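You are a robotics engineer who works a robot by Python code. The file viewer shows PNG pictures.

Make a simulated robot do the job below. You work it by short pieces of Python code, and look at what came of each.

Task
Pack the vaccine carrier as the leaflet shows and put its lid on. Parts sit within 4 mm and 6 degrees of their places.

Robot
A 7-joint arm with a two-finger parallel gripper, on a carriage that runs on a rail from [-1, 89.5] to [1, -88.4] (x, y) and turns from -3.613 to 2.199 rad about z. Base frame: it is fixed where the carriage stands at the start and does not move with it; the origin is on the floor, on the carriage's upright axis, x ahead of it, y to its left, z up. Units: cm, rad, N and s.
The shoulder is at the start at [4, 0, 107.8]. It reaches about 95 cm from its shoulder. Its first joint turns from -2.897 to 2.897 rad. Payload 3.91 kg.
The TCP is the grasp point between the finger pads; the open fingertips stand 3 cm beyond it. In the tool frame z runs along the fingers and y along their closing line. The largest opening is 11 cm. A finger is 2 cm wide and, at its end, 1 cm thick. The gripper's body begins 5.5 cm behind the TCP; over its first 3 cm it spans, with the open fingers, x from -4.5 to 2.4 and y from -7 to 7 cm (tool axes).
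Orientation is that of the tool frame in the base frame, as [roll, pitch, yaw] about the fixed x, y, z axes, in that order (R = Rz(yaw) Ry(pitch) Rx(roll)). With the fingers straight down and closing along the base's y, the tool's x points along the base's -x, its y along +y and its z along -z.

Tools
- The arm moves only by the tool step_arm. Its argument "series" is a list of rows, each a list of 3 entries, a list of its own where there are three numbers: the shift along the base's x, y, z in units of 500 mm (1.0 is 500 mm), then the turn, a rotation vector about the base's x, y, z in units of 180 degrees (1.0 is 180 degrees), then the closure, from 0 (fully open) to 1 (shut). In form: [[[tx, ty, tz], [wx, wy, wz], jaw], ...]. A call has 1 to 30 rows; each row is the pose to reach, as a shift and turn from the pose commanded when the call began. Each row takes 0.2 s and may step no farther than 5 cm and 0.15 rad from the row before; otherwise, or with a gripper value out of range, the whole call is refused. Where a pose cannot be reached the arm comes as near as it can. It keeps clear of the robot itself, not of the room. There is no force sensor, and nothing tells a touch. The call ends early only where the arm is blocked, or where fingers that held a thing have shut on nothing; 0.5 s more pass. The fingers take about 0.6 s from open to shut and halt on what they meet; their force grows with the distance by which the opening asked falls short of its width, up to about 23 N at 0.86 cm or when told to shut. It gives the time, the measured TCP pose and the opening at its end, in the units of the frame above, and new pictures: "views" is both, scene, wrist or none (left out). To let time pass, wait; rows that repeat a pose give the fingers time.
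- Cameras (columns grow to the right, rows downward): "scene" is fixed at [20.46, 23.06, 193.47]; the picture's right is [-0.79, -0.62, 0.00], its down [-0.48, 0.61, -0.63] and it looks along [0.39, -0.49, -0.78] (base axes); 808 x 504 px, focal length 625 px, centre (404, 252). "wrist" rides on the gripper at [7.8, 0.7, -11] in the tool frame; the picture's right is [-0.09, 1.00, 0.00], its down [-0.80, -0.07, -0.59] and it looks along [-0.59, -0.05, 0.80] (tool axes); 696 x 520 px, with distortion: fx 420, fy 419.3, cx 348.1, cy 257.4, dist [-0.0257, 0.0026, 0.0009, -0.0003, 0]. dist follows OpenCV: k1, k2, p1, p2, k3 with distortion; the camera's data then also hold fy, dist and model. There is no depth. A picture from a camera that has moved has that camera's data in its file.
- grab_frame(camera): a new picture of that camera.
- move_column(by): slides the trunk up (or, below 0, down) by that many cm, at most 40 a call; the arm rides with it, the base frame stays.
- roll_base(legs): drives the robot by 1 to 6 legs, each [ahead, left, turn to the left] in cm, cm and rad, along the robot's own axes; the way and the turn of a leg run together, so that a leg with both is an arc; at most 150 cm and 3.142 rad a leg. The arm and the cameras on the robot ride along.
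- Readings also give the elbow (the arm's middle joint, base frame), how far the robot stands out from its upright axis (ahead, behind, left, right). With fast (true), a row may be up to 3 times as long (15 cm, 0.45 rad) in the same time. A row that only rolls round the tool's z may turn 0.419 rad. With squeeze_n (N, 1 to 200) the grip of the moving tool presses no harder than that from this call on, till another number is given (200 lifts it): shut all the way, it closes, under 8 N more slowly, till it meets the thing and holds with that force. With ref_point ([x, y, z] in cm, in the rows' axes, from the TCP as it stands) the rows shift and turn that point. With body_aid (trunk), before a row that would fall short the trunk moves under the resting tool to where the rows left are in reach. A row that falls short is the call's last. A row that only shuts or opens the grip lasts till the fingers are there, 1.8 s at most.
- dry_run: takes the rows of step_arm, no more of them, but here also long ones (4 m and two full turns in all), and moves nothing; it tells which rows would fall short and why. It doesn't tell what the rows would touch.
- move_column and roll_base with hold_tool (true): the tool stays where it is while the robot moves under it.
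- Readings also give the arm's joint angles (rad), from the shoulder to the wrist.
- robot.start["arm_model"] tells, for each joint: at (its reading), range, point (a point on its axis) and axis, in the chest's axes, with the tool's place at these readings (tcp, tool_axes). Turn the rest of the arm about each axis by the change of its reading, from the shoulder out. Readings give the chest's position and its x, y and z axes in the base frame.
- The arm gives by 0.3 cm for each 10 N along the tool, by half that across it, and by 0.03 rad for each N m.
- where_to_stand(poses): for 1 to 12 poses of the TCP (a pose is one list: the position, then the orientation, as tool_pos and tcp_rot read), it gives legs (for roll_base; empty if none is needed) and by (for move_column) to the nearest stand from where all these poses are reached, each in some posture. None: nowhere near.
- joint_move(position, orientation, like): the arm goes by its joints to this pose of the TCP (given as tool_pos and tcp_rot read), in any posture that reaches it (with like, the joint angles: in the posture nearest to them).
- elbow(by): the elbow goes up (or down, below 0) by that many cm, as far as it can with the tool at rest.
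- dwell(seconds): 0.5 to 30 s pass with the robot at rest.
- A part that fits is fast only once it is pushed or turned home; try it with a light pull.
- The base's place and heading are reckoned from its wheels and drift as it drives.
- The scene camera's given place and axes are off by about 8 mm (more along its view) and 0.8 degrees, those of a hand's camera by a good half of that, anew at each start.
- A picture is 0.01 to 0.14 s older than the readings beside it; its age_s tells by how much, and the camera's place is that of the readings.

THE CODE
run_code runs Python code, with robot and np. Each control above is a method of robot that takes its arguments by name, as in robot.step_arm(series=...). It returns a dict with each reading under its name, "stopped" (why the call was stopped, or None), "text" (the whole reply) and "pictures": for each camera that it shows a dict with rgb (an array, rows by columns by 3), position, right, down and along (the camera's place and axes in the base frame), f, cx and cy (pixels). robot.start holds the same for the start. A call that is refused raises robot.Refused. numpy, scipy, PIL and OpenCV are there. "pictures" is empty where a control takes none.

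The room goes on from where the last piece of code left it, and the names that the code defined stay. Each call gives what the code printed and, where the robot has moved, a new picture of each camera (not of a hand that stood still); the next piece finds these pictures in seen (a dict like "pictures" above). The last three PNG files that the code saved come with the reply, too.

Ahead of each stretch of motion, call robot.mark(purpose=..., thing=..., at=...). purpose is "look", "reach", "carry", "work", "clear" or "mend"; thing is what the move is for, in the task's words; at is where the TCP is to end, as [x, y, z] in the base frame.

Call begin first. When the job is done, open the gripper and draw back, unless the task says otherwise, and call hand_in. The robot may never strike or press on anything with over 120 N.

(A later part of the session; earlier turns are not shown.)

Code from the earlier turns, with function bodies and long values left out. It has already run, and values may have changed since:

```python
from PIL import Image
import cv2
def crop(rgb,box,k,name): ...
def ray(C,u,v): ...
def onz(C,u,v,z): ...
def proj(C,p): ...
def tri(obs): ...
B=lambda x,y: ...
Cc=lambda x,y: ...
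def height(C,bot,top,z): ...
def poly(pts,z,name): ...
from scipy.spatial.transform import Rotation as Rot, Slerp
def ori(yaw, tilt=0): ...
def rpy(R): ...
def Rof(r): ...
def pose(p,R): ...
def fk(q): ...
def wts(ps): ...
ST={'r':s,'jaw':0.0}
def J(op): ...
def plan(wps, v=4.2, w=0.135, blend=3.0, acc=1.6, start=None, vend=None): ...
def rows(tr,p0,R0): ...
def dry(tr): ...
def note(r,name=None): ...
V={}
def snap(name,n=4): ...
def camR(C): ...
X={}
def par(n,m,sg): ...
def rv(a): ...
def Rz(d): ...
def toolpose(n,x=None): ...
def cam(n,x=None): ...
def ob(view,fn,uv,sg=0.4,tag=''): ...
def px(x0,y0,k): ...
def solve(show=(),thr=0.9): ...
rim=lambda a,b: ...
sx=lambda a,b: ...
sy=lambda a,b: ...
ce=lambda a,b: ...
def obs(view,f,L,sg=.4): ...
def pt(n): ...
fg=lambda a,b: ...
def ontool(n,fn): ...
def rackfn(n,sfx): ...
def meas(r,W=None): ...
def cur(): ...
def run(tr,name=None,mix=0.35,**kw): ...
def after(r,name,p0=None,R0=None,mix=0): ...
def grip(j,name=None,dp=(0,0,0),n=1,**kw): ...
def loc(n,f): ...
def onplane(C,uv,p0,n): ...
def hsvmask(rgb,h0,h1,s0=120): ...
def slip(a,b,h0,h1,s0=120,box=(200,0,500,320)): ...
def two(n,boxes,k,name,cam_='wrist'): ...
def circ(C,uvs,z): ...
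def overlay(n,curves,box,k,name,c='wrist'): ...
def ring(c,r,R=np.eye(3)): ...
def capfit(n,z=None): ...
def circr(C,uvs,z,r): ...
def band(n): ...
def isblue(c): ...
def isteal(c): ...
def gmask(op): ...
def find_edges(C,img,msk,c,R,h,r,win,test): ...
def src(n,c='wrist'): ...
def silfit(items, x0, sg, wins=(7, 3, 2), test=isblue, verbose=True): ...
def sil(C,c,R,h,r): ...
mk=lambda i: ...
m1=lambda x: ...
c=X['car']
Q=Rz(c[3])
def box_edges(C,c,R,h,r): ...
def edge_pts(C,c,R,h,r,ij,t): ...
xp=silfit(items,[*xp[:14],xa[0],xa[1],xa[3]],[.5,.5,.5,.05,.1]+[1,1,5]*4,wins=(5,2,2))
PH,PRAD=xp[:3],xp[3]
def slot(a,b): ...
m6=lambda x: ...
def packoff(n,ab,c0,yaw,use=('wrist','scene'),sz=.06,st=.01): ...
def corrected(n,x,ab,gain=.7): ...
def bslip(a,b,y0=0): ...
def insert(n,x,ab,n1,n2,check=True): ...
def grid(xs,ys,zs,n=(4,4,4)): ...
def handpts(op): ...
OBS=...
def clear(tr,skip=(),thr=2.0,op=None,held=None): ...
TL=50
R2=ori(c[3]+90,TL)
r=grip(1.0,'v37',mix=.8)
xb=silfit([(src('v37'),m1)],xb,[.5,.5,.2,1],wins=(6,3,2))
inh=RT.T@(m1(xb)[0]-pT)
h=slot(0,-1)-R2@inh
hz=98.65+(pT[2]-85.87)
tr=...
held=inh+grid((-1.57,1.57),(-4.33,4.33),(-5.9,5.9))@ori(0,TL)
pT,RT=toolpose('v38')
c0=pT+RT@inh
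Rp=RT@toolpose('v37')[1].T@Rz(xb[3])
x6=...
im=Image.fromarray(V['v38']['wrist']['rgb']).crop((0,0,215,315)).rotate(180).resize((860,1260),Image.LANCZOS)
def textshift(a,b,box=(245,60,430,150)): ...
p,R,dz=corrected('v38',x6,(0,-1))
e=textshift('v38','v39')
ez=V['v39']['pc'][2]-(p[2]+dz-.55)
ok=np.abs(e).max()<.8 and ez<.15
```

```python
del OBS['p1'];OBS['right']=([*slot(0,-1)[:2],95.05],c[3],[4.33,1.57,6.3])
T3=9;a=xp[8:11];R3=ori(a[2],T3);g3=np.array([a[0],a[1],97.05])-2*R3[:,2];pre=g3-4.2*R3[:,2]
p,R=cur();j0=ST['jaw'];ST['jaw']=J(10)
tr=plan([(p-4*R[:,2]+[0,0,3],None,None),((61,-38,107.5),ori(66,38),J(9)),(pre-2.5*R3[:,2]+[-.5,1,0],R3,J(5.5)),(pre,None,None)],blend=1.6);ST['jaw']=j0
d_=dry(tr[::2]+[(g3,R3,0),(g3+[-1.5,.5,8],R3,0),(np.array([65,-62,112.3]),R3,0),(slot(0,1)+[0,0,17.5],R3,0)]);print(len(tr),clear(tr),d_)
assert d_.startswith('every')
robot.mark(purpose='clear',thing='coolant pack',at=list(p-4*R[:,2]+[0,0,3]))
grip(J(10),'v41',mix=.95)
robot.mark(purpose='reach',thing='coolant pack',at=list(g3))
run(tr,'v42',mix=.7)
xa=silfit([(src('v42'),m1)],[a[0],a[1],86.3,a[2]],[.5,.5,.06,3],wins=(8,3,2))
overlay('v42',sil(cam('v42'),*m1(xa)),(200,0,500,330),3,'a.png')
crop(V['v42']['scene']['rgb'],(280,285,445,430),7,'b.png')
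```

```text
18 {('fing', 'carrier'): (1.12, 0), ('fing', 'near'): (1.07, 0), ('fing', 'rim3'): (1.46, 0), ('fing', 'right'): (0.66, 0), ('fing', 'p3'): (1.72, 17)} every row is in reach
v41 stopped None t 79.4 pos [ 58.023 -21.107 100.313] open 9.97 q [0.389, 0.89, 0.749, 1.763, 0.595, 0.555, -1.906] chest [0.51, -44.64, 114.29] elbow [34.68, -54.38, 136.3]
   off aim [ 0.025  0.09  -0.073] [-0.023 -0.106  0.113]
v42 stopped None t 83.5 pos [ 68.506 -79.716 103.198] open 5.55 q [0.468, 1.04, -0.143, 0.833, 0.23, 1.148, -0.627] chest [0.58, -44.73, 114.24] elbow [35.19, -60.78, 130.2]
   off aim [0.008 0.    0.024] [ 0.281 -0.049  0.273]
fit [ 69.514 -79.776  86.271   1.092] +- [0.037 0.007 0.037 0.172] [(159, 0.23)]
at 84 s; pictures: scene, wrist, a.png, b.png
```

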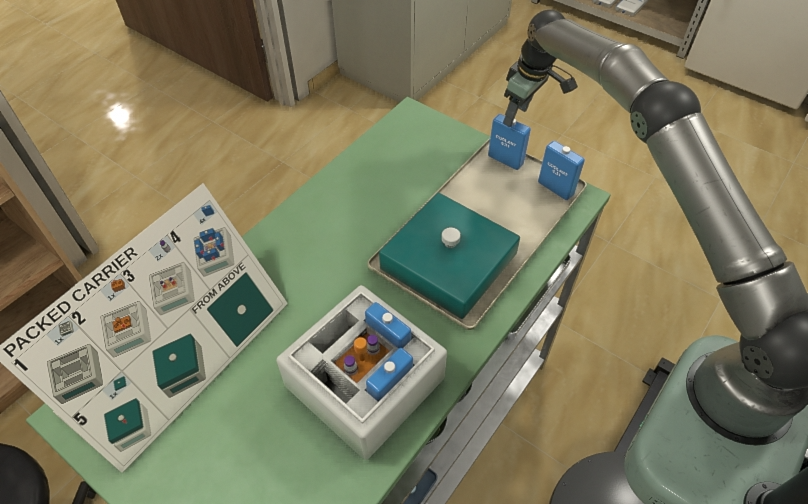

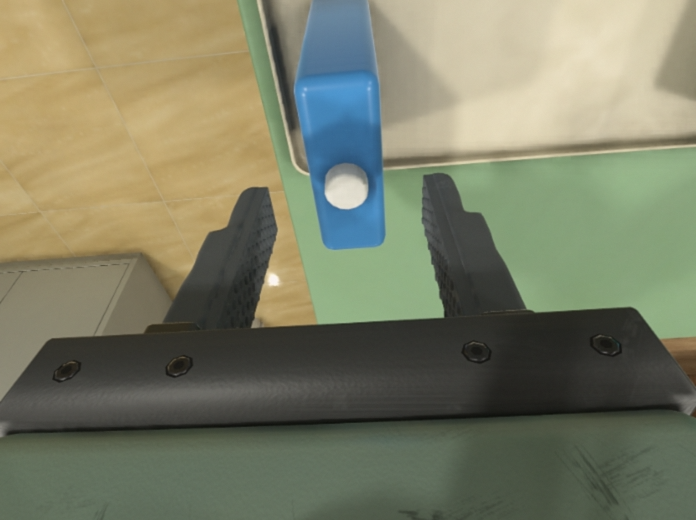

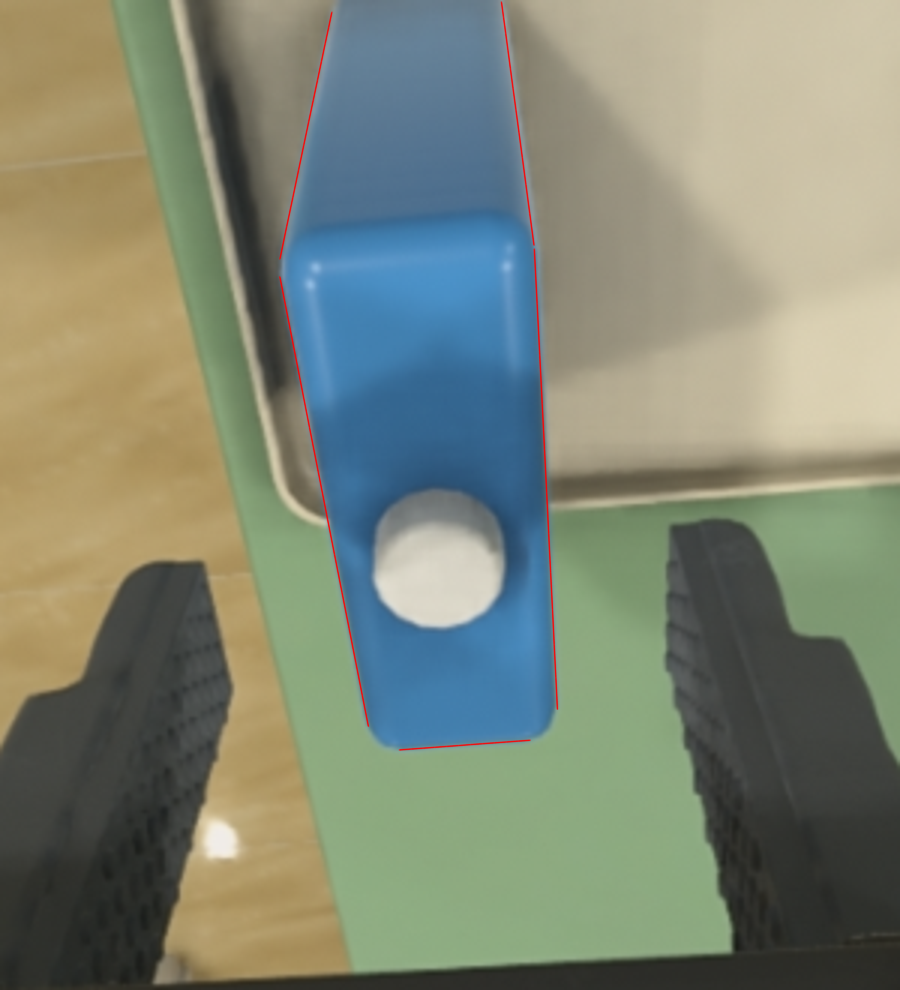

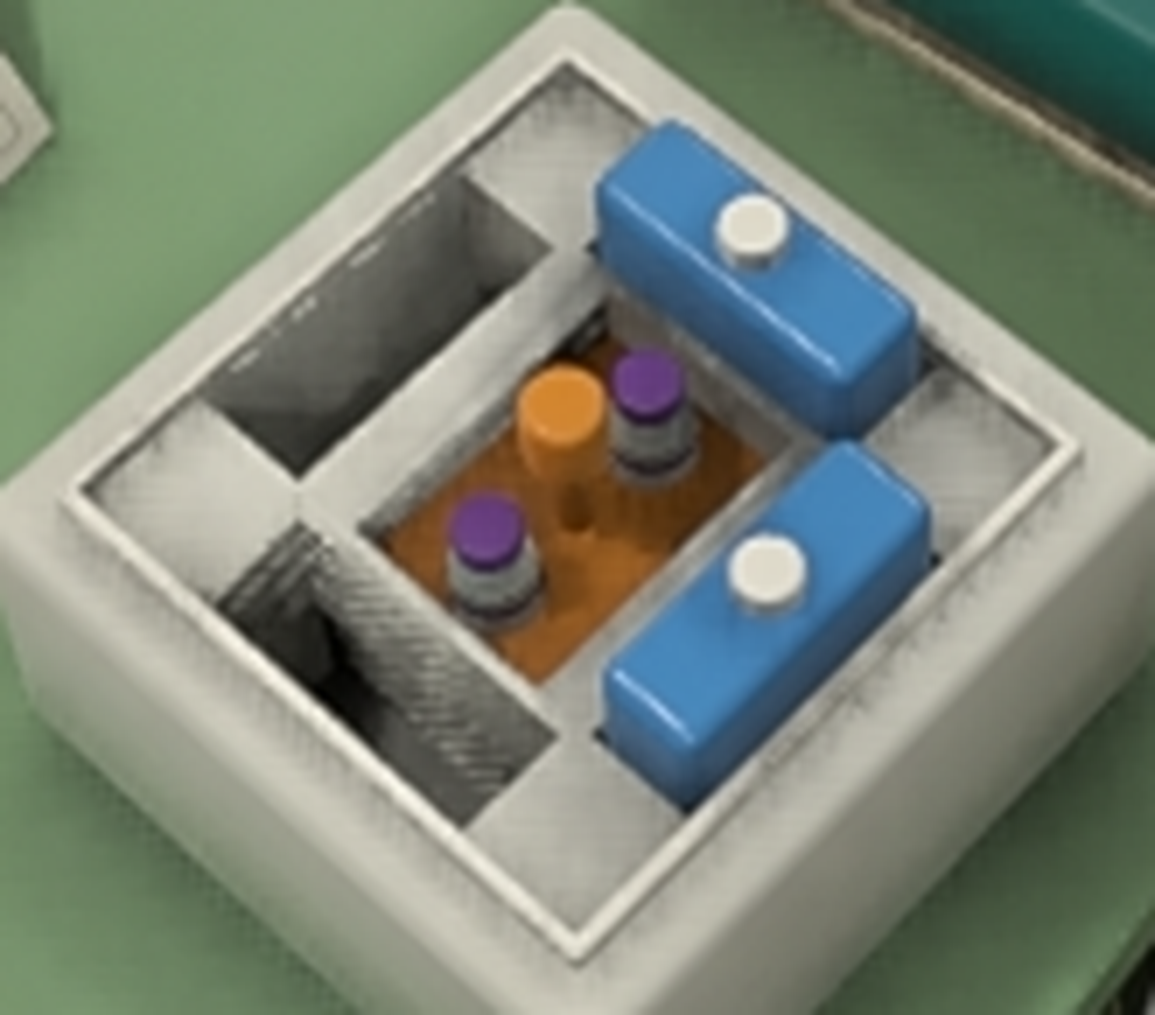

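```python
R3=ori(0.9,T3);g3=np.array([xa[0],xa[1],97.1])-2*R3[:,2]
run(plan([(g3,R3,J(4.6))],v=2,acc=1,vend=.7),'v43',mix=.8)
xb=silfit([(src('v43'),m1)],xa,[.5,.5,.06,3],wins=(6,3,2));pT,RT=toolpose('v43');inh=RT.T@(m1(xb)[0]-pT);print(inh)
assert abs(inh[1])<.25 and np.linalg.norm(xb[:2]-xa[:2])<.4
r=grip(1.0,'v44',mix=.8);assert 2.7<r['opening']<3.3
inh[1]=0;R4=ori(c[3],T3);h=slot(0,1)-R4@inh;hz=98.7+pT[2]-xb[2];p,R=cur();print(h,hz);del OBS['p3']
tr=plan([(p+[-.8,.3,7],None,None),((65,-60,114.5),None,None),((h[0],h[1],116.3),R4,None),((h[0],h[1],hz),None,None)],blend=1.3,vend=.8)
held=inh+grid((-4.35,4.35),(-1.57,1.57),(-5.9,5.9),(9,4,4))@ori(0,T3)
d_=dry(tr);cl=clear(tr,op=3.2,held=held);print(len(tr),d_,cl);assert d_.startswith('every') and min(v[0] for v in cl.values())>.3
robot.mark(purpose='carry',thing='coolant pack',at=[h[0],h[1],101.5])
run(tr,'v45',mix=.8)
crop(V['v45']['wrist']['rgb'],(20,0,460,280),3,'a.png')
crop(V['v45']['scene']['rgb'],(280,285,445,430),7,'b.png')
```

```text
v43 stopped None t 85.0 pos [ 69.295 -79.898  99.114] open 4.52 q [0.468, 1.108, -0.138, 0.813, 0.232, 1.091, -0.627] chest [0.58, -44.74, 114.24] elbow [36.19, -61.23, 127.98]
   off aim [ 0.094 -0.117  0.038] [-0.104 -0.303 -0.149]
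fit [ 69.52  -79.792  86.296   1.134] +- [0.026 0.006 0.024 0.13 ] [(193, 0.32)]
[0.902 0.115 6.905]
v44 stopped None t 85.8 pos [ 69.296 -79.853  99.098] open 3.16 q [0.466, 1.108, -0.138, 0.815, 0.232, 1.091, -0.627] chest [0.58, -44.74, 114.24] elbow [36.19, -61.23, 127.98]
   off aim [ 0.076 -0.049  0.015] [-0.083 -0.226 -0.1  ]
[ 58.897  -6.61  104.322] 111.51818996408686
25 every row is in reach {('held', 'table'): (1.43, 0), ('held', 'right'): (1.62, 17), ('held', 'knob'): (1.84, 18), ('held', 'near'): (1.15, 24), ('held', 'carrier'): (1.3, 24), ('held', 'vials'): (1.44, 24), ('held', 'rim1'): (0.56, 24)}
v45 stopped None t 91.4 pos [ 58.833  -6.563 111.549] open 3.16 q [-0.712, 0.749, -0.126, 1.145, -0.017, 1.131, 0.707] chest [0.6, -44.73, 114.21] elbow [26.6, -26.29, 139.52]
   off aim [-0.064  0.047  0.03 ] [-0.044  0.096 -0.067]
at 91 s; pictures: scene, wrist, a.png, b.png
```

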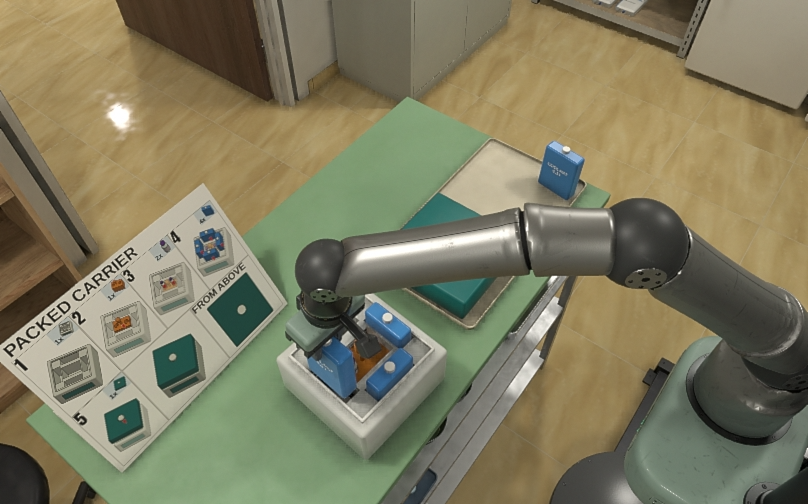

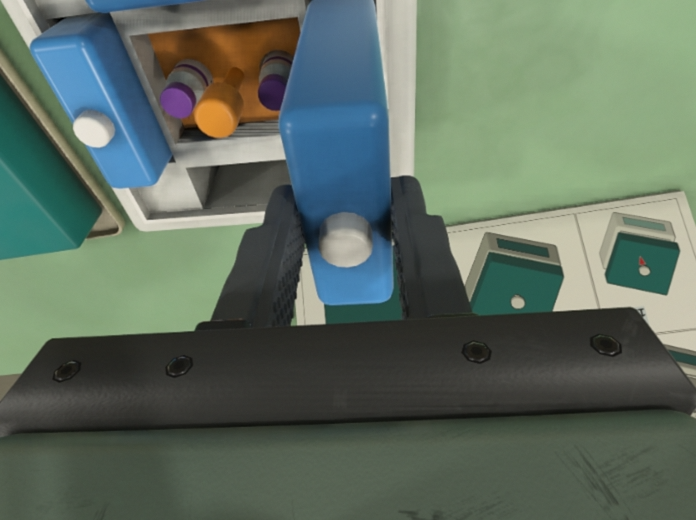

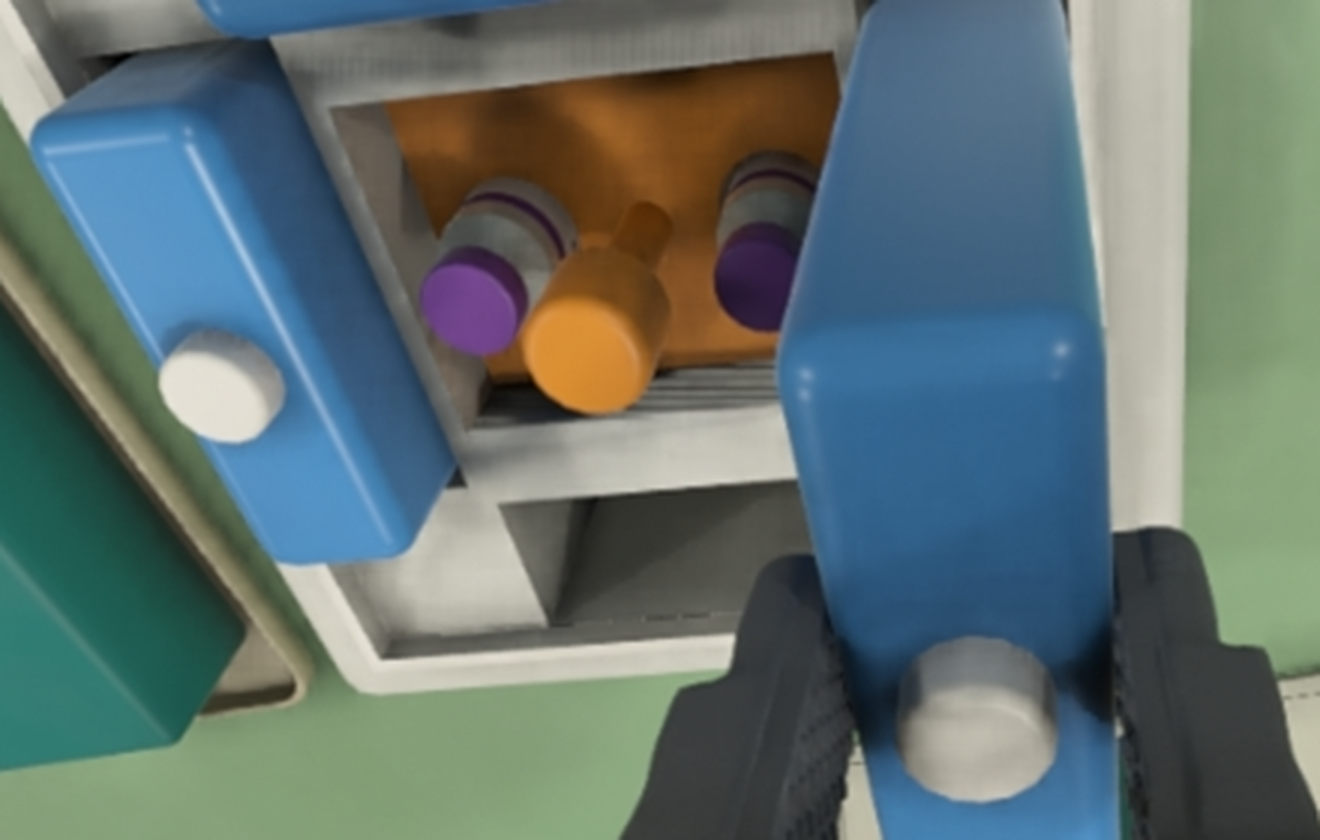

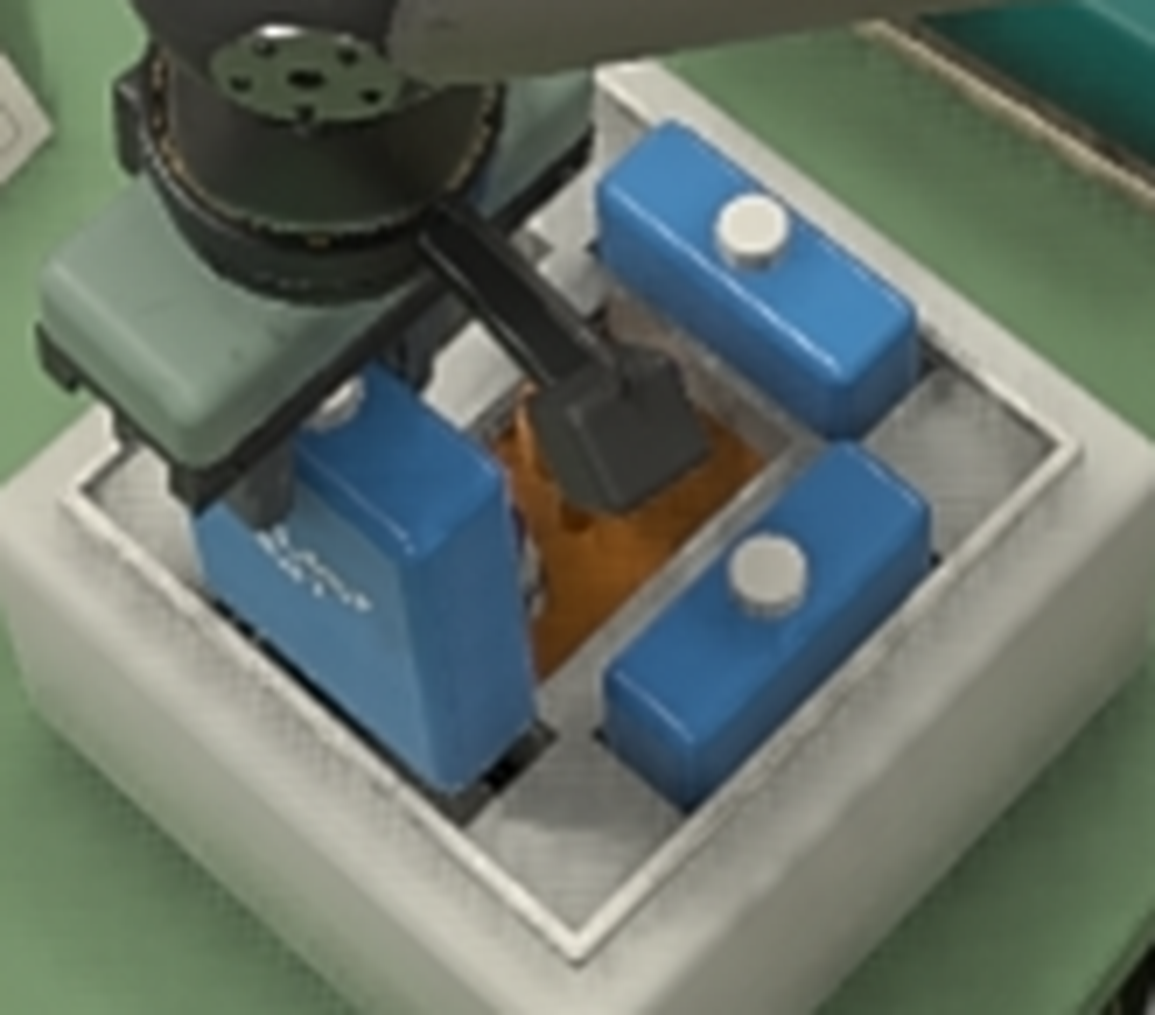

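```python
obs('v45',px(20,0,3),[('ce',-1,-1,327,107),('ce',-1,1,834,51),('ce',1,-1,466,430),('sx',1,-1,498,504),('sy',1,-1,468,487),('rim',1,-1,381,660)])
solve(['car','e_v45'],thr=1.6)
pT,RT=toolpose('v45');c0=pT+RT@inh;Rp=RT@toolpose('v43')[1].T@Rz(xb[3]);print('by hand',c0,c0-Rp[:,2]*PH[2],slot(0,1),np.degrees(Rot.from_matrix(Rp@Rz(c[3]).T).as_rotvec()))
for u in(('wrist',),('wrist','scene')): x6,d=packoff('v45',(0,1),c0,c[3],u,st=.005)
overlay('v45',sil(cam('S'),*m6(x6))+[np.array([c[:3]+Q@[a*4.525,b,0] for a,b in((-1,5.01),(1,5.01),(1,8.44),(-1,8.44),(-1,5.01))])],(295,325,375,410),11,'a.png','scene')
overlay('v45',sil(cam('v45'),*m6(x6)),(250,0,450,330),3,'b.png')
print(bslip('v44','v45'))
```

```text
cost 130.9890291585227 n 182
car [ 58.581 -13.322  97.331  -4.239] +- [0.025 0.023 0.105 0.071]
e_v45 [ 0.059 -0.007 -0.029  0.    -0.     0.   ] +- [0.034 0.034 0.041 0.001 0.001 0.001]
  res v11 sy11 [-0.479  2.103]
by hand [ 59.071  -6.589 104.557] [59.033 -6.58  98.7  ] [59.077 -6.621 97.331] [0.093 0.371 0.331]
fit [ 59.031  -6.557 104.598  -4.138   0.004   0.   ] +- [0.024 0.015 0.025 0.179 0.002 0.004] [(125, 0.15)]
('wrist',) foot [59.031 -6.533 98.74 ] to slot [ 0.046 -0.087 -1.41 ] yaw err -0.10082300740125305 tilt [0.236 0.002]
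fit [ 59.028  -6.557 104.6    -4.137   0.004   0.   ] +- [0.024 0.015 0.025 0.178 0.002 0.004] [(125, 0.16), (25, 0.19)]
('wrist', 'scene') foot [59.026 -6.532 98.742] to slot [ 0.052 -0.089 -1.412] yaw err -0.10155611584279711 tilt [0.243 0.018]
0.05168153453113875
at 91 s; pictures: a.png, b.png
```

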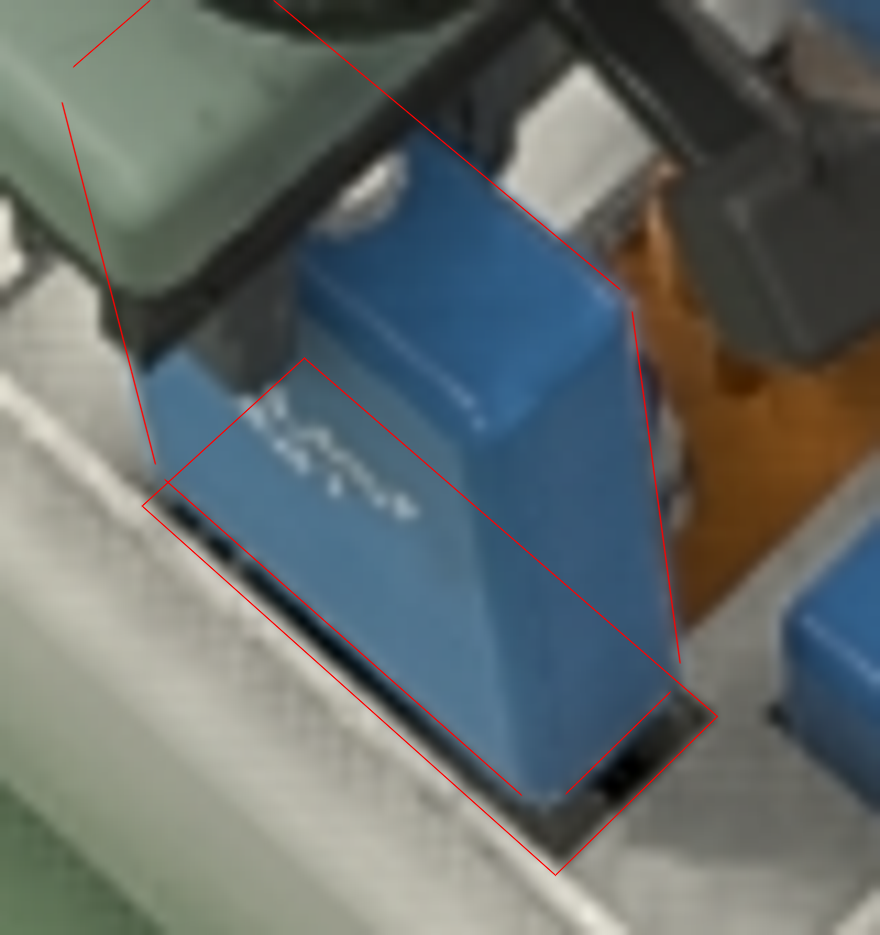

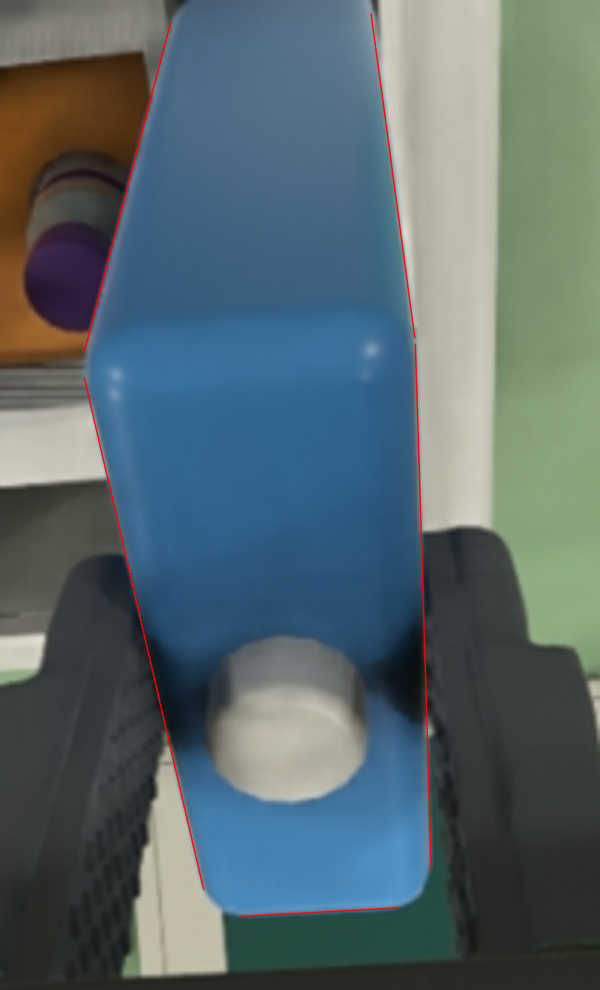

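```python
ok=insert('v45',x6,(0,1),'v46','v47')
two(['v45','v46']+(['v47'] if ok else []),[(230,0,470,130)],3,'a.png')
```

```text
v46 stopped None t 93.0 pos [ 58.878  -6.724 109.671] open 3.16 q [-0.73, 0.763, -0.159, 1.18, 0.01, 1.086, 0.693] chest [0.52, -44.81, 114.32] elbow [26.54, -26.22, 139.08]
   off aim [-0.055 -0.073  0.058] [0.148 0.102 0.038]
slip 0.008557457212713936 ez 0.05793385178380106
v47 stopped None t 94.9 pos [ 58.928  -6.669 101.5  ] open 3.16 q [-0.73, 0.848, -0.152, 1.257, 0.014, 0.922, 0.703] chest [0.52, -44.81, 114.32] elbow [27.9, -24.45, 136.88]
   off aim [-0.004 -0.017 -0.026] [0.139 0.011 0.048]
0.036272627537026876
at 95 s; pictures: scene, wrist, a.png
```

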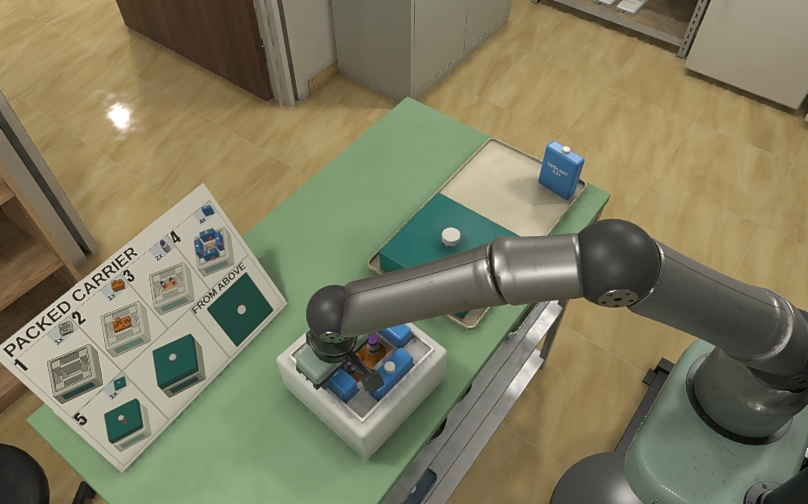

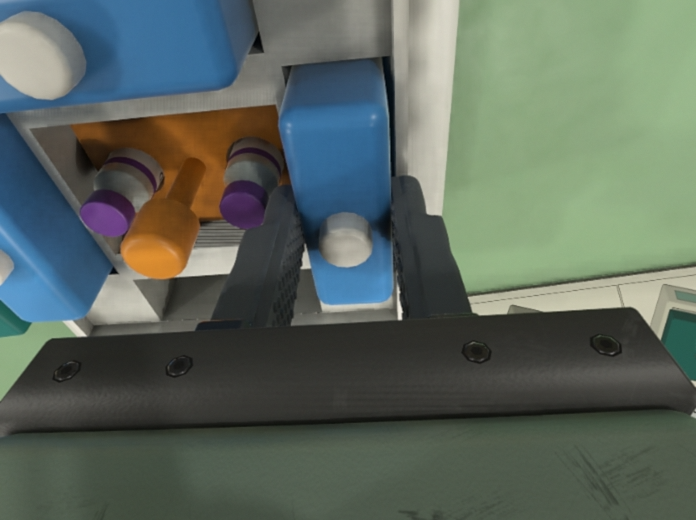

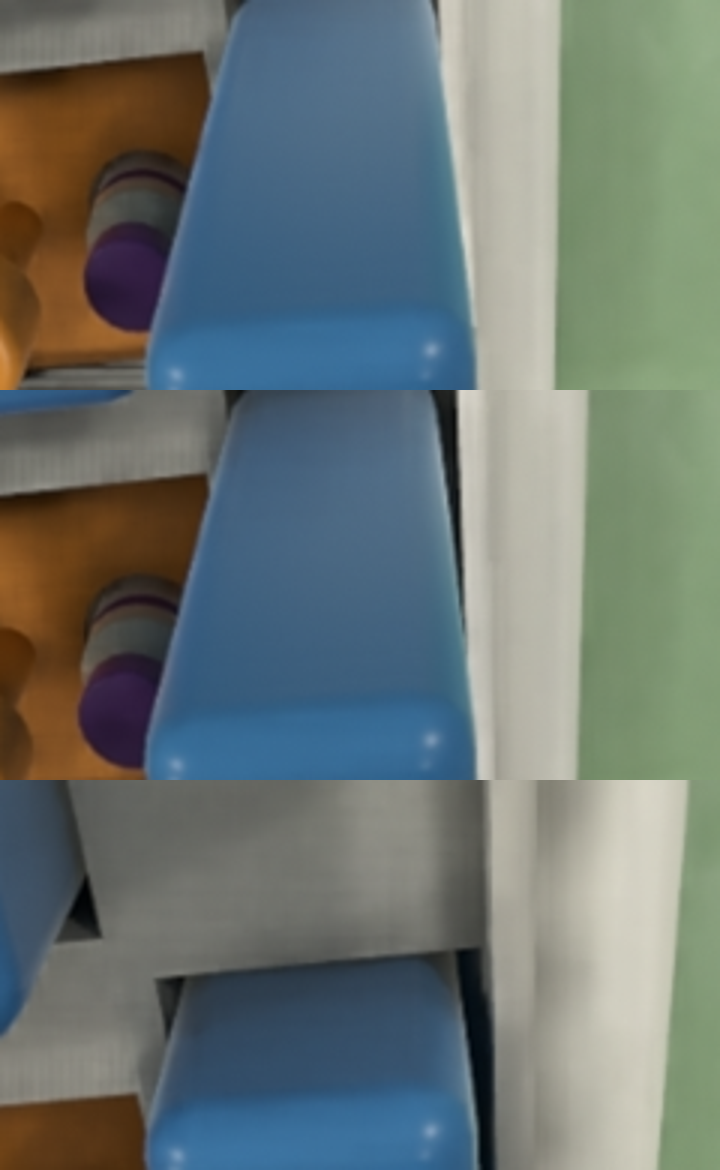

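```python
OBS['left']=([*slot(0,1)[:2],95.05],c[3],[4.33,1.57,6.3])
a=xp[11:14];R3=ori(a[2]);g4=np.array([a[0],a[1],98.95]);pre=g4+[0,0,4.1]
p,R=cur();j0=ST['jaw'];ST['jaw']=J(3.75)
tr=plan([(p+[0,0,6.5],None,None),((58,-25,107.5),ori(-5,6),J(4.5)),(pre+[0,0,2.5],R3,J(5.5)),(pre,None,None)],blend=1.3);ST['jaw']=j0
R4=ori(c[3]+90);h=slot(1,0)
d_=dry(tr[::2]+[(g4,R3,0),(g4+[0,0,8],R3,0),(np.array([61,-45,115]),ori(55),0),(np.array([h[0],h[1]-3,115]),R4,0),(h+[0,0,14],R4,0),(h+[0,0,4],R4,0)]);print(len(tr),clear(tr),d_)
assert d_.startswith('every')
robot.mark(purpose='clear',thing='coolant pack',at=list(p+[0,0,6.5]))
grip(J(3.75),'v48',mix=.95)
robot.mark(purpose='reach',thing='coolant pack',at=list(g4))
run(tr,'v49',mix=.7)
xa=silfit([(src('v49'),m1)],[a[0],a[1],86.3,a[2]],[.5,.5,.06,3],wins=(8,3,2))
crop(V['v49']['scene']['rgb'],(280,285,445,430),7,'b.png')
```

```text
22 {('fing', 'carrier'): (1.92, 0), ('fing', 'knob'): (1.8, 0), ('fing', 'vials'): (0.6, 0), ('fing', 'rim1'): (1.13, 0), ('fing', 'left'): (0.25, 0), ('fing', 'p4'): (1.72, 21)} every row is in reach
v48 stopped None t 95.4 pos [ 58.916  -6.653 101.48 ] open 3.76 q [-0.73, 0.85, -0.15, 1.257, 0.014, 0.922, 0.703] chest [0.51, -44.82, 114.32] elbow [27.81, -24.52, 136.57]
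   off aim [-0.016 -0.001 -0.045] [0.133 0.034 0.058]
v49 stopped None t 100.2 pos [ 55.107 -79.046 102.977] open 5.5 q [0.459, 0.761, -0.223, 1.384, 0.187, 1.018, -0.585] chest [0.5, -44.83, 114.28] elbow [30.21, -58.16, 139.23]
   off aim [ 0.034 -0.265 -0.073] [ 0.198 -0.108 -0.028]
fit [ 55.052 -78.847  86.234  -7.796] +- [0.038 0.009 0.043 0.179] [(133, 0.1)]
at 100 s; pictures: scene, wrist, b.png
```

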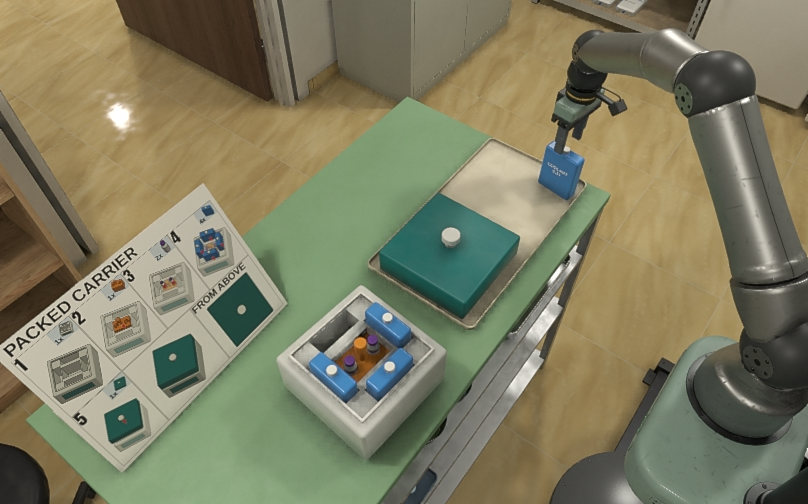

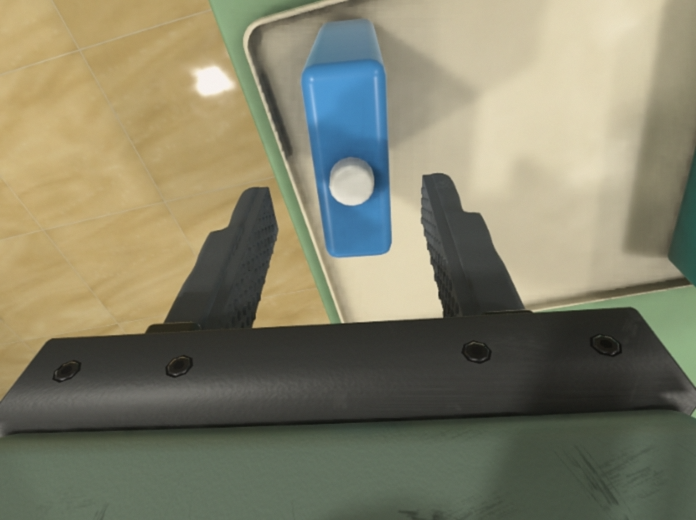

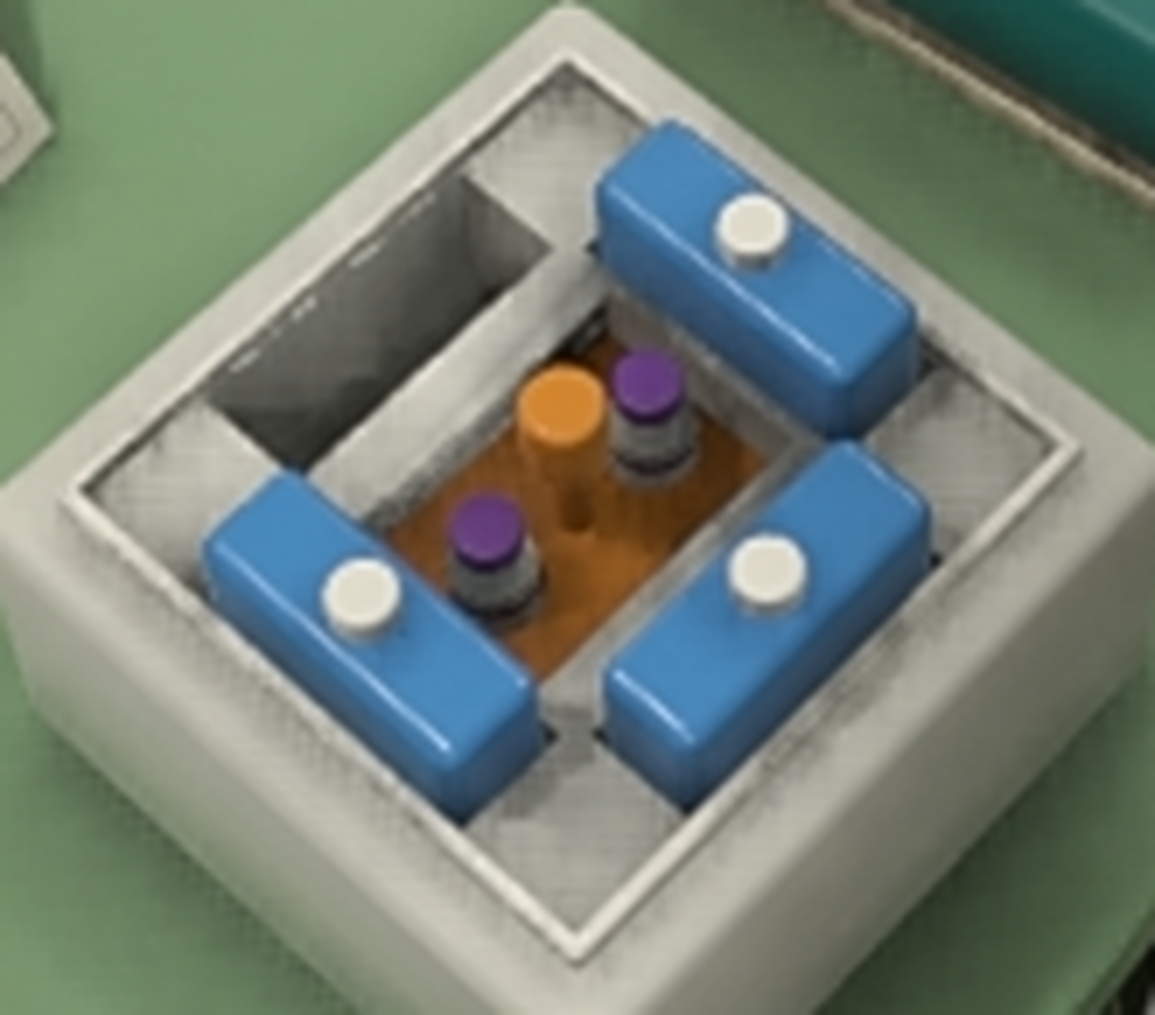

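```python
run(plan([((xa[0],xa[1]+.02,98.92),ori(xa[3]),J(4.6))],v=2,acc=1,vend=.7),'v50',mix=.8)
xb=silfit([(src('v50'),m1)],xa,[.5,.5,.06,3],wins=(6,3,2));pT,RT=toolpose('v50');inh=RT.T@(m1(xb)[0]-pT);print(inh)
assert abs(inh[1])<.25 and np.linalg.norm(xb[:2]-xa[:2])<.4
r=grip(1.0,'v51',mix=.8);assert 2.7<r['opening']<3.3
inh[1]=0;R4=ori(c[3]+90);h=slot(1,0)-R4@inh;hz=98.7+pT[2]-xb[2];p,R=cur();print(h,hz);del OBS['p4']
tr=plan([(p+[.2,.3,7],None,None),((59,-60,112.5),ori(30),None),((h[0]-.5,h[1]-7,114.8),R4,None),((h[0],h[1],114.3),R4,None),((h[0],h[1],hz),None,None)],blend=1.2,vend=.8)
held=inh+grid((-4.35,4.35),(-1.57,1.57),(-5.9,5.9),(9,4,4))@ori(0)
d_=dry(tr);cl=clear(tr,op=3.2,held=held);print(len(tr),d_,cl);assert d_.startswith('every') and min(v[0] for v in cl.values())>.3
robot.mark(purpose='carry',thing='coolant pack',at=[h[0],h[1],101.4])
run(tr,'v52',mix=.8)
crop(V['v52']['wrist']['rgb'],(230,0,670,280),3,'a.png')
crop(V['v52']['scene']['rgb'],(280,255,445,400),7,'b.png')
```

```text
v50 stopped None t 101.5 pos [ 55.051 -78.806  98.931] open 4.73 q [0.457, 0.812, -0.215, 1.414, 0.19, 0.939, -0.585] chest [0.5, -44.82, 114.28] elbow [31.24, -58.93, 137.4]
   off aim [-0.001  0.021  0.011] [-0.043  0.197  0.049]
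fit [ 55.174 -78.83   86.209  -7.72 ] +- [0.031 0.008 0.033 0.15 ] [(145, 0.16)]
[-0.148  0.001  6.864]
v51 stopped None t 102.1 pos [ 55.06  -78.804  98.944] open 3.17 q [0.457, 0.812, -0.215, 1.414, 0.19, 0.939, -0.585] chest [0.51, -44.82, 114.27] elbow [31.24, -58.93, 137.4]
   off aim [0.008 0.019 0.022] [0.003 0.144 0.041]
[ 65.271 -13.966 104.194] 111.42158102493033
22 every row is in reach {('held', 'table'): (1.4, 0), ('held', 'right'): (0.86, 18), ('held', 'left'): (1.15, 21), ('held', 'carrier'): (1.3, 21), ('held', 'rim0'): (0.56, 21)}
v52 stopped None t 106.8 pos [ 65.168 -13.849 111.366] open 3.17 q [-0.375, 0.901, 0.23, 0.876, -0.187, 1.381, -0.937] chest [0.51, -44.81, 114.27] elbow [34.13, -32.26, 135.15]
   off aim [-0.104  0.117 -0.056] [-0.14  -0.222 -0.213]
at 107 s; pictures: scene, wrist, a.png, b.png
```

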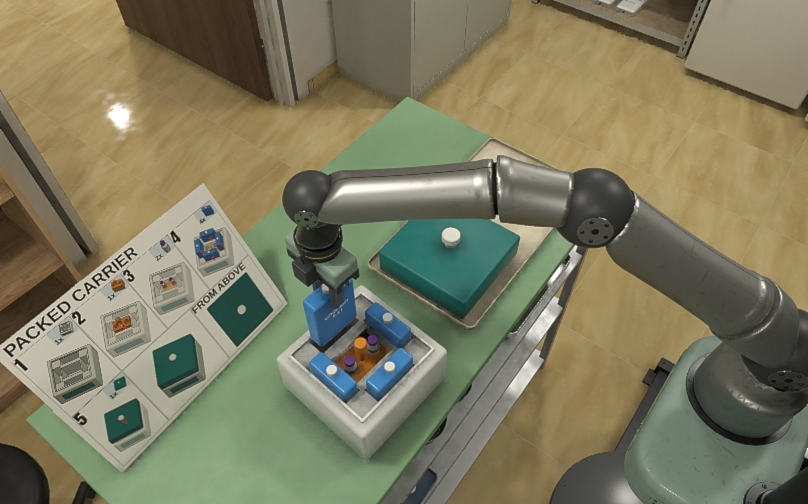

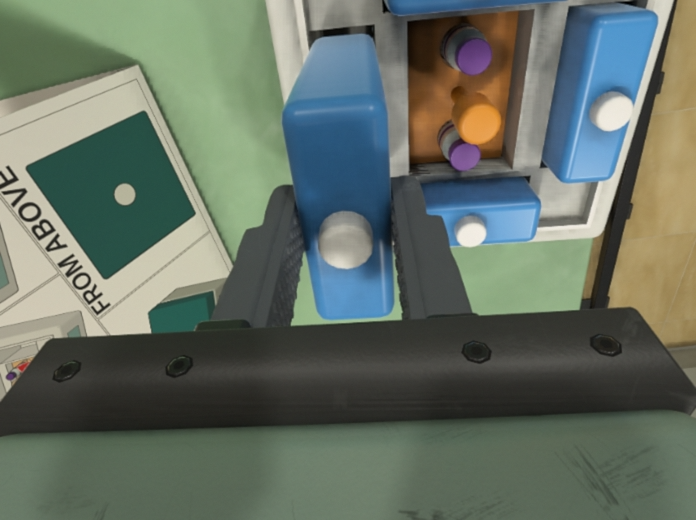

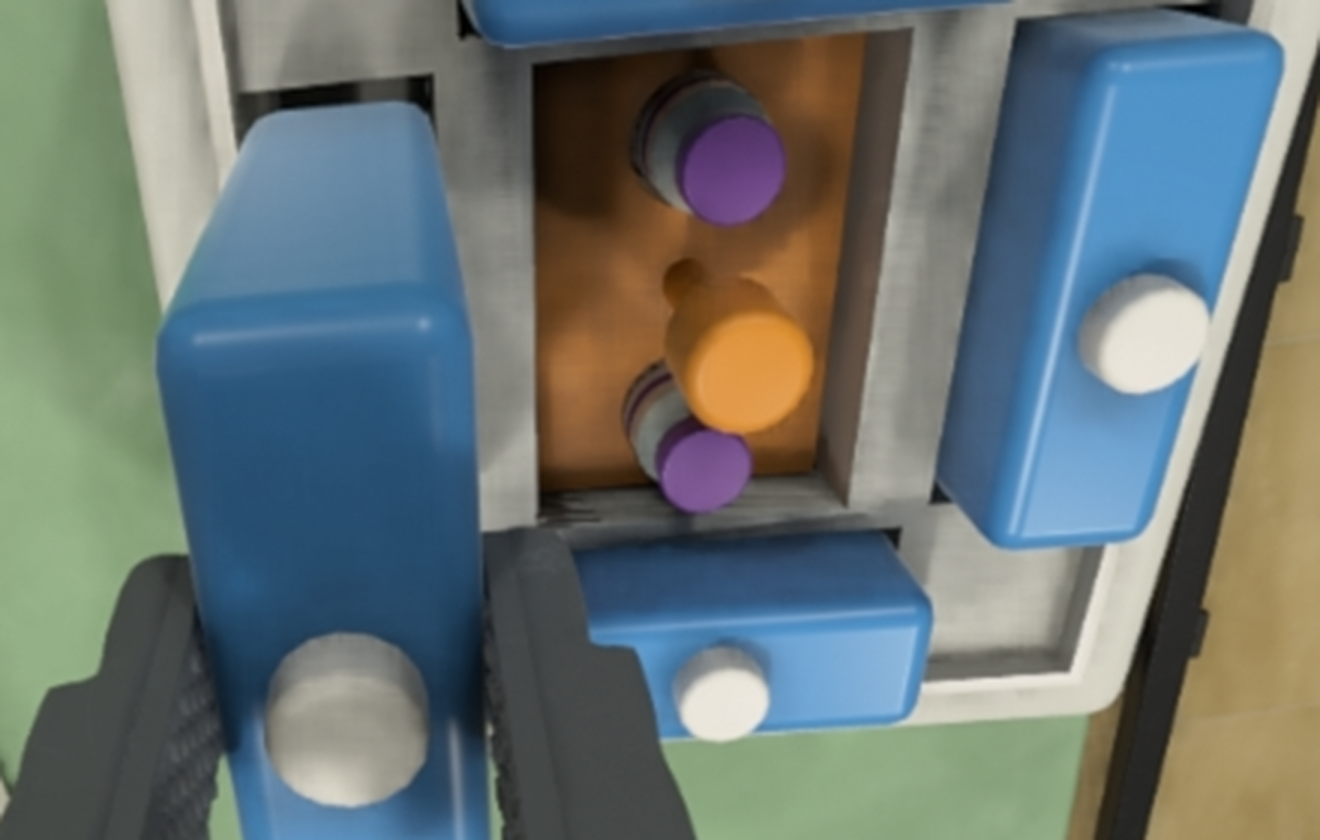

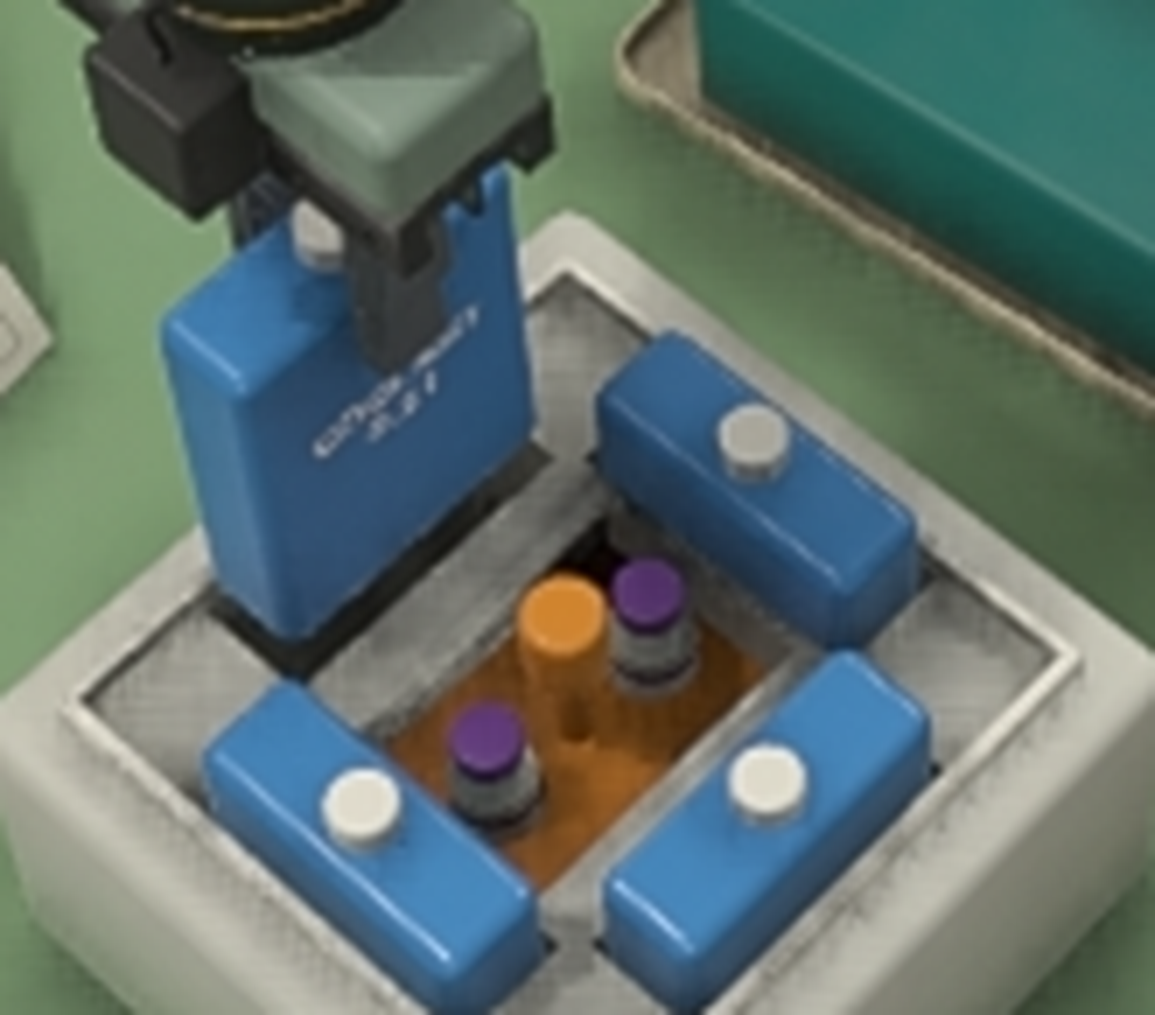

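```python
f=px(230,0,3)
obs('v52',f,[('sx',1,-1,434,73),('sy',1,-1,459,40),('ce',1,-1,532,64),('ce',-1,-1,914,27),('ce',-1,1,848,511),('sx',-1,1,930,504),('sy',-1,1,901,527),('rim',-1,1,1070,673)])
solve(['car','e_v52','cd'],thr=1.6);c=X['car'];Q=Rz(c[3])
pT,RT=toolpose('v52');c0=pT+RT@inh;Rp=RT@toolpose('v50')[1].T@Rz(xb[3]);print('by hand',c0,c0-Rp[:,2]*PH[2],slot(1,0),np.degrees(Rot.from_matrix(Rp@Rz(c[3]+90).T).as_rotvec()))
for u in(('wrist',),('wrist','scene')): x6,d=packoff('v52',(1,0),c0,c[3]+90,u,st=.005)
sf=px(280,285,7);f31=px(60,0,3);f45=px(20,0,3)
def rel(o): 
    p,e=tri(o);return Q.T@(p-c[:3]),e
S_=cam('S')
print('vial-',rel([(cam('v52'),*f(735,172)),(cam('v31'),*f31(474,240)),(cam('v45'),*f45(467,307)),(S_,*sf(647,378))]))
print('vial+',rel([(cam('v52'),*f(706,471)),(cam('v31'),*f31(541,525)),(S_,*sf(487,524))]))
print('knob',rel([(cam('v52'),*f(746,372)),(cam('v31'),*f31(480,438)),(S_,*sf(562,404))]))
print('near',rel([(cam('v52'),*f(1149,338)),(S_,*sf(768,568))]))
print('left',rel([(cam('v52'),*f(724,703)),(S_,*sf(361,593))]))
print('right',rel([(cam('v45'),*f45(213,394)),(S_,*sf(753,224))]))
```

```text
cost 135.0112338498447 n 190
car [ 58.577 -13.323  97.338  -4.24 ] +- [0.023 0.022 0.104 0.07 ]
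cd [8.526 5.012 4.522 3.261 4.522 0.79  8.585] +- [0.019 0.011 0.01  0.008 0.01  0.024 0.088]
e_v52 [ 0.023 -0.002  0.016  0.    -0.     0.   ] +- [0.031 0.031 0.037 0.001 0.001 0.001]
  res v11 sy11 [-0.489  2.113]
by hand [ 65.229 -13.72  104.518] [ 65.247 -13.714  98.661] [ 65.278 -13.819  97.338] [ 0.062 -0.169 -0.186]
fit [ 65.219 -13.866 104.491  85.512  -0.003  -0.003] +- [0.017 0.021 0.046 0.193 0.004 0.003] [(86, 0.17)]
('wrist',) foot [ 65.234 -13.886  98.633] to slot [ 0.044  0.067 -1.295] yaw err 0.24797275952609255 tilt [-0.194 -0.147]
fit [ 65.225 -13.859 104.497  85.499  -0.003  -0.004] +- [0.016 0.021 0.045 0.19  0.004 0.003] [(86, 0.16), (47, 0.33)]
('wrist', 'scene') foot [ 65.246 -13.876  98.64 ] to slot [ 0.033  0.057 -1.302] yaw err 0.26039560276794305 tilt [-0.172 -0.201]
vial- (array([-0.021, -2.765,  1.499]), [0.01, 0.02, 0.06, 0.07])
vial+ (array([0.124, 2.718, 1.523]), [0.02, 0.02, 0.01])
knob (array([ 0.077, -0.017,  3.753]), [0.03, 0.05, 0.04])
near (array([-6.54 , -0.111,  3.799]), [0.01, 0.01])
left (array([0.013, 6.678, 3.837]), [0.04, 0.04])
right (array([ 0.155, -6.849,  3.62 ]), [0.05, 0.05])
at 107 s; pictures: none, as the robot has not moved
```

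```python
ok=insert('v52',x6,(1,0),'v53','v54')
two(['v52','v53']+(['v54'] if ok else []),[(230,0,470,130)],3,'a.png')
ml=lambda x:(np.array([x[0],x[1],x[2]+x[6]]),Rz(x[3]),np.array([x[4],x[5],x[6]]),x[7])
xl=silfit([(src(n),ml) for n in('v1','v2','v3','v4','v6','v20','v45')]+[(src('v49','scene'),ml)],[*X['lk'][:2],86.25,0.3,10.6,10.6,2.85,.35],[.5,.5,.07,2,.5,.5,.5,.08],wins=(9,4,2,2),test=isteal)
overlay('v2',sil(cam('v2'),*ml(xl)),(440,0,696,290),4,'b.png')
overlay('v49',sil(cam('S'),*ml(xl)),(365,185,535,330),7,'c.png','scene');print(X['lk'])
```

```text
v53 stopped None t 108.6 pos [ 65.205 -13.915 109.636] open 3.17 q [-0.368, 0.911, 0.232, 0.904, -0.187, 1.344, -0.944] chest [0.52, -44.81, 114.27] elbow [34.08, -32.26, 134.58]
   off aim [-0.11  -0.002  0.027] [-0.036 -0.096  0.043]
slip 0.0034151339220373713 ez 0.027369446528027197
v54 stopped None t 110.5 pos [ 65.346 -14.018 101.518] open 3.17 q [-0.363, 0.981, 0.223, 1.0, -0.199, 1.18, -0.934] chest [0.52, -44.81, 114.27] elbow [35.68, -31.95, 132.55]
   off aim [ 0.031 -0.105 -0.006] [-0.027 -0.066  0.077]
0.020625328428796635
fit [ 62.763 -46.004  86.268   0.859  10.481  10.589   3.019   0.346] +- [0.015 0.01  0.038 0.088 0.019 0.02  0.032 0.067] [(149, 0.2), (122, 0.47), (65, 0.35), (29, 0.24), (117, 0.12), (39, 0.61), (78, 0.14), (122, 0.35)]
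[ 62.554 -45.967  95.238]
at 110 s; pictures: scene, wrist, a.png, b.png, c.png
```

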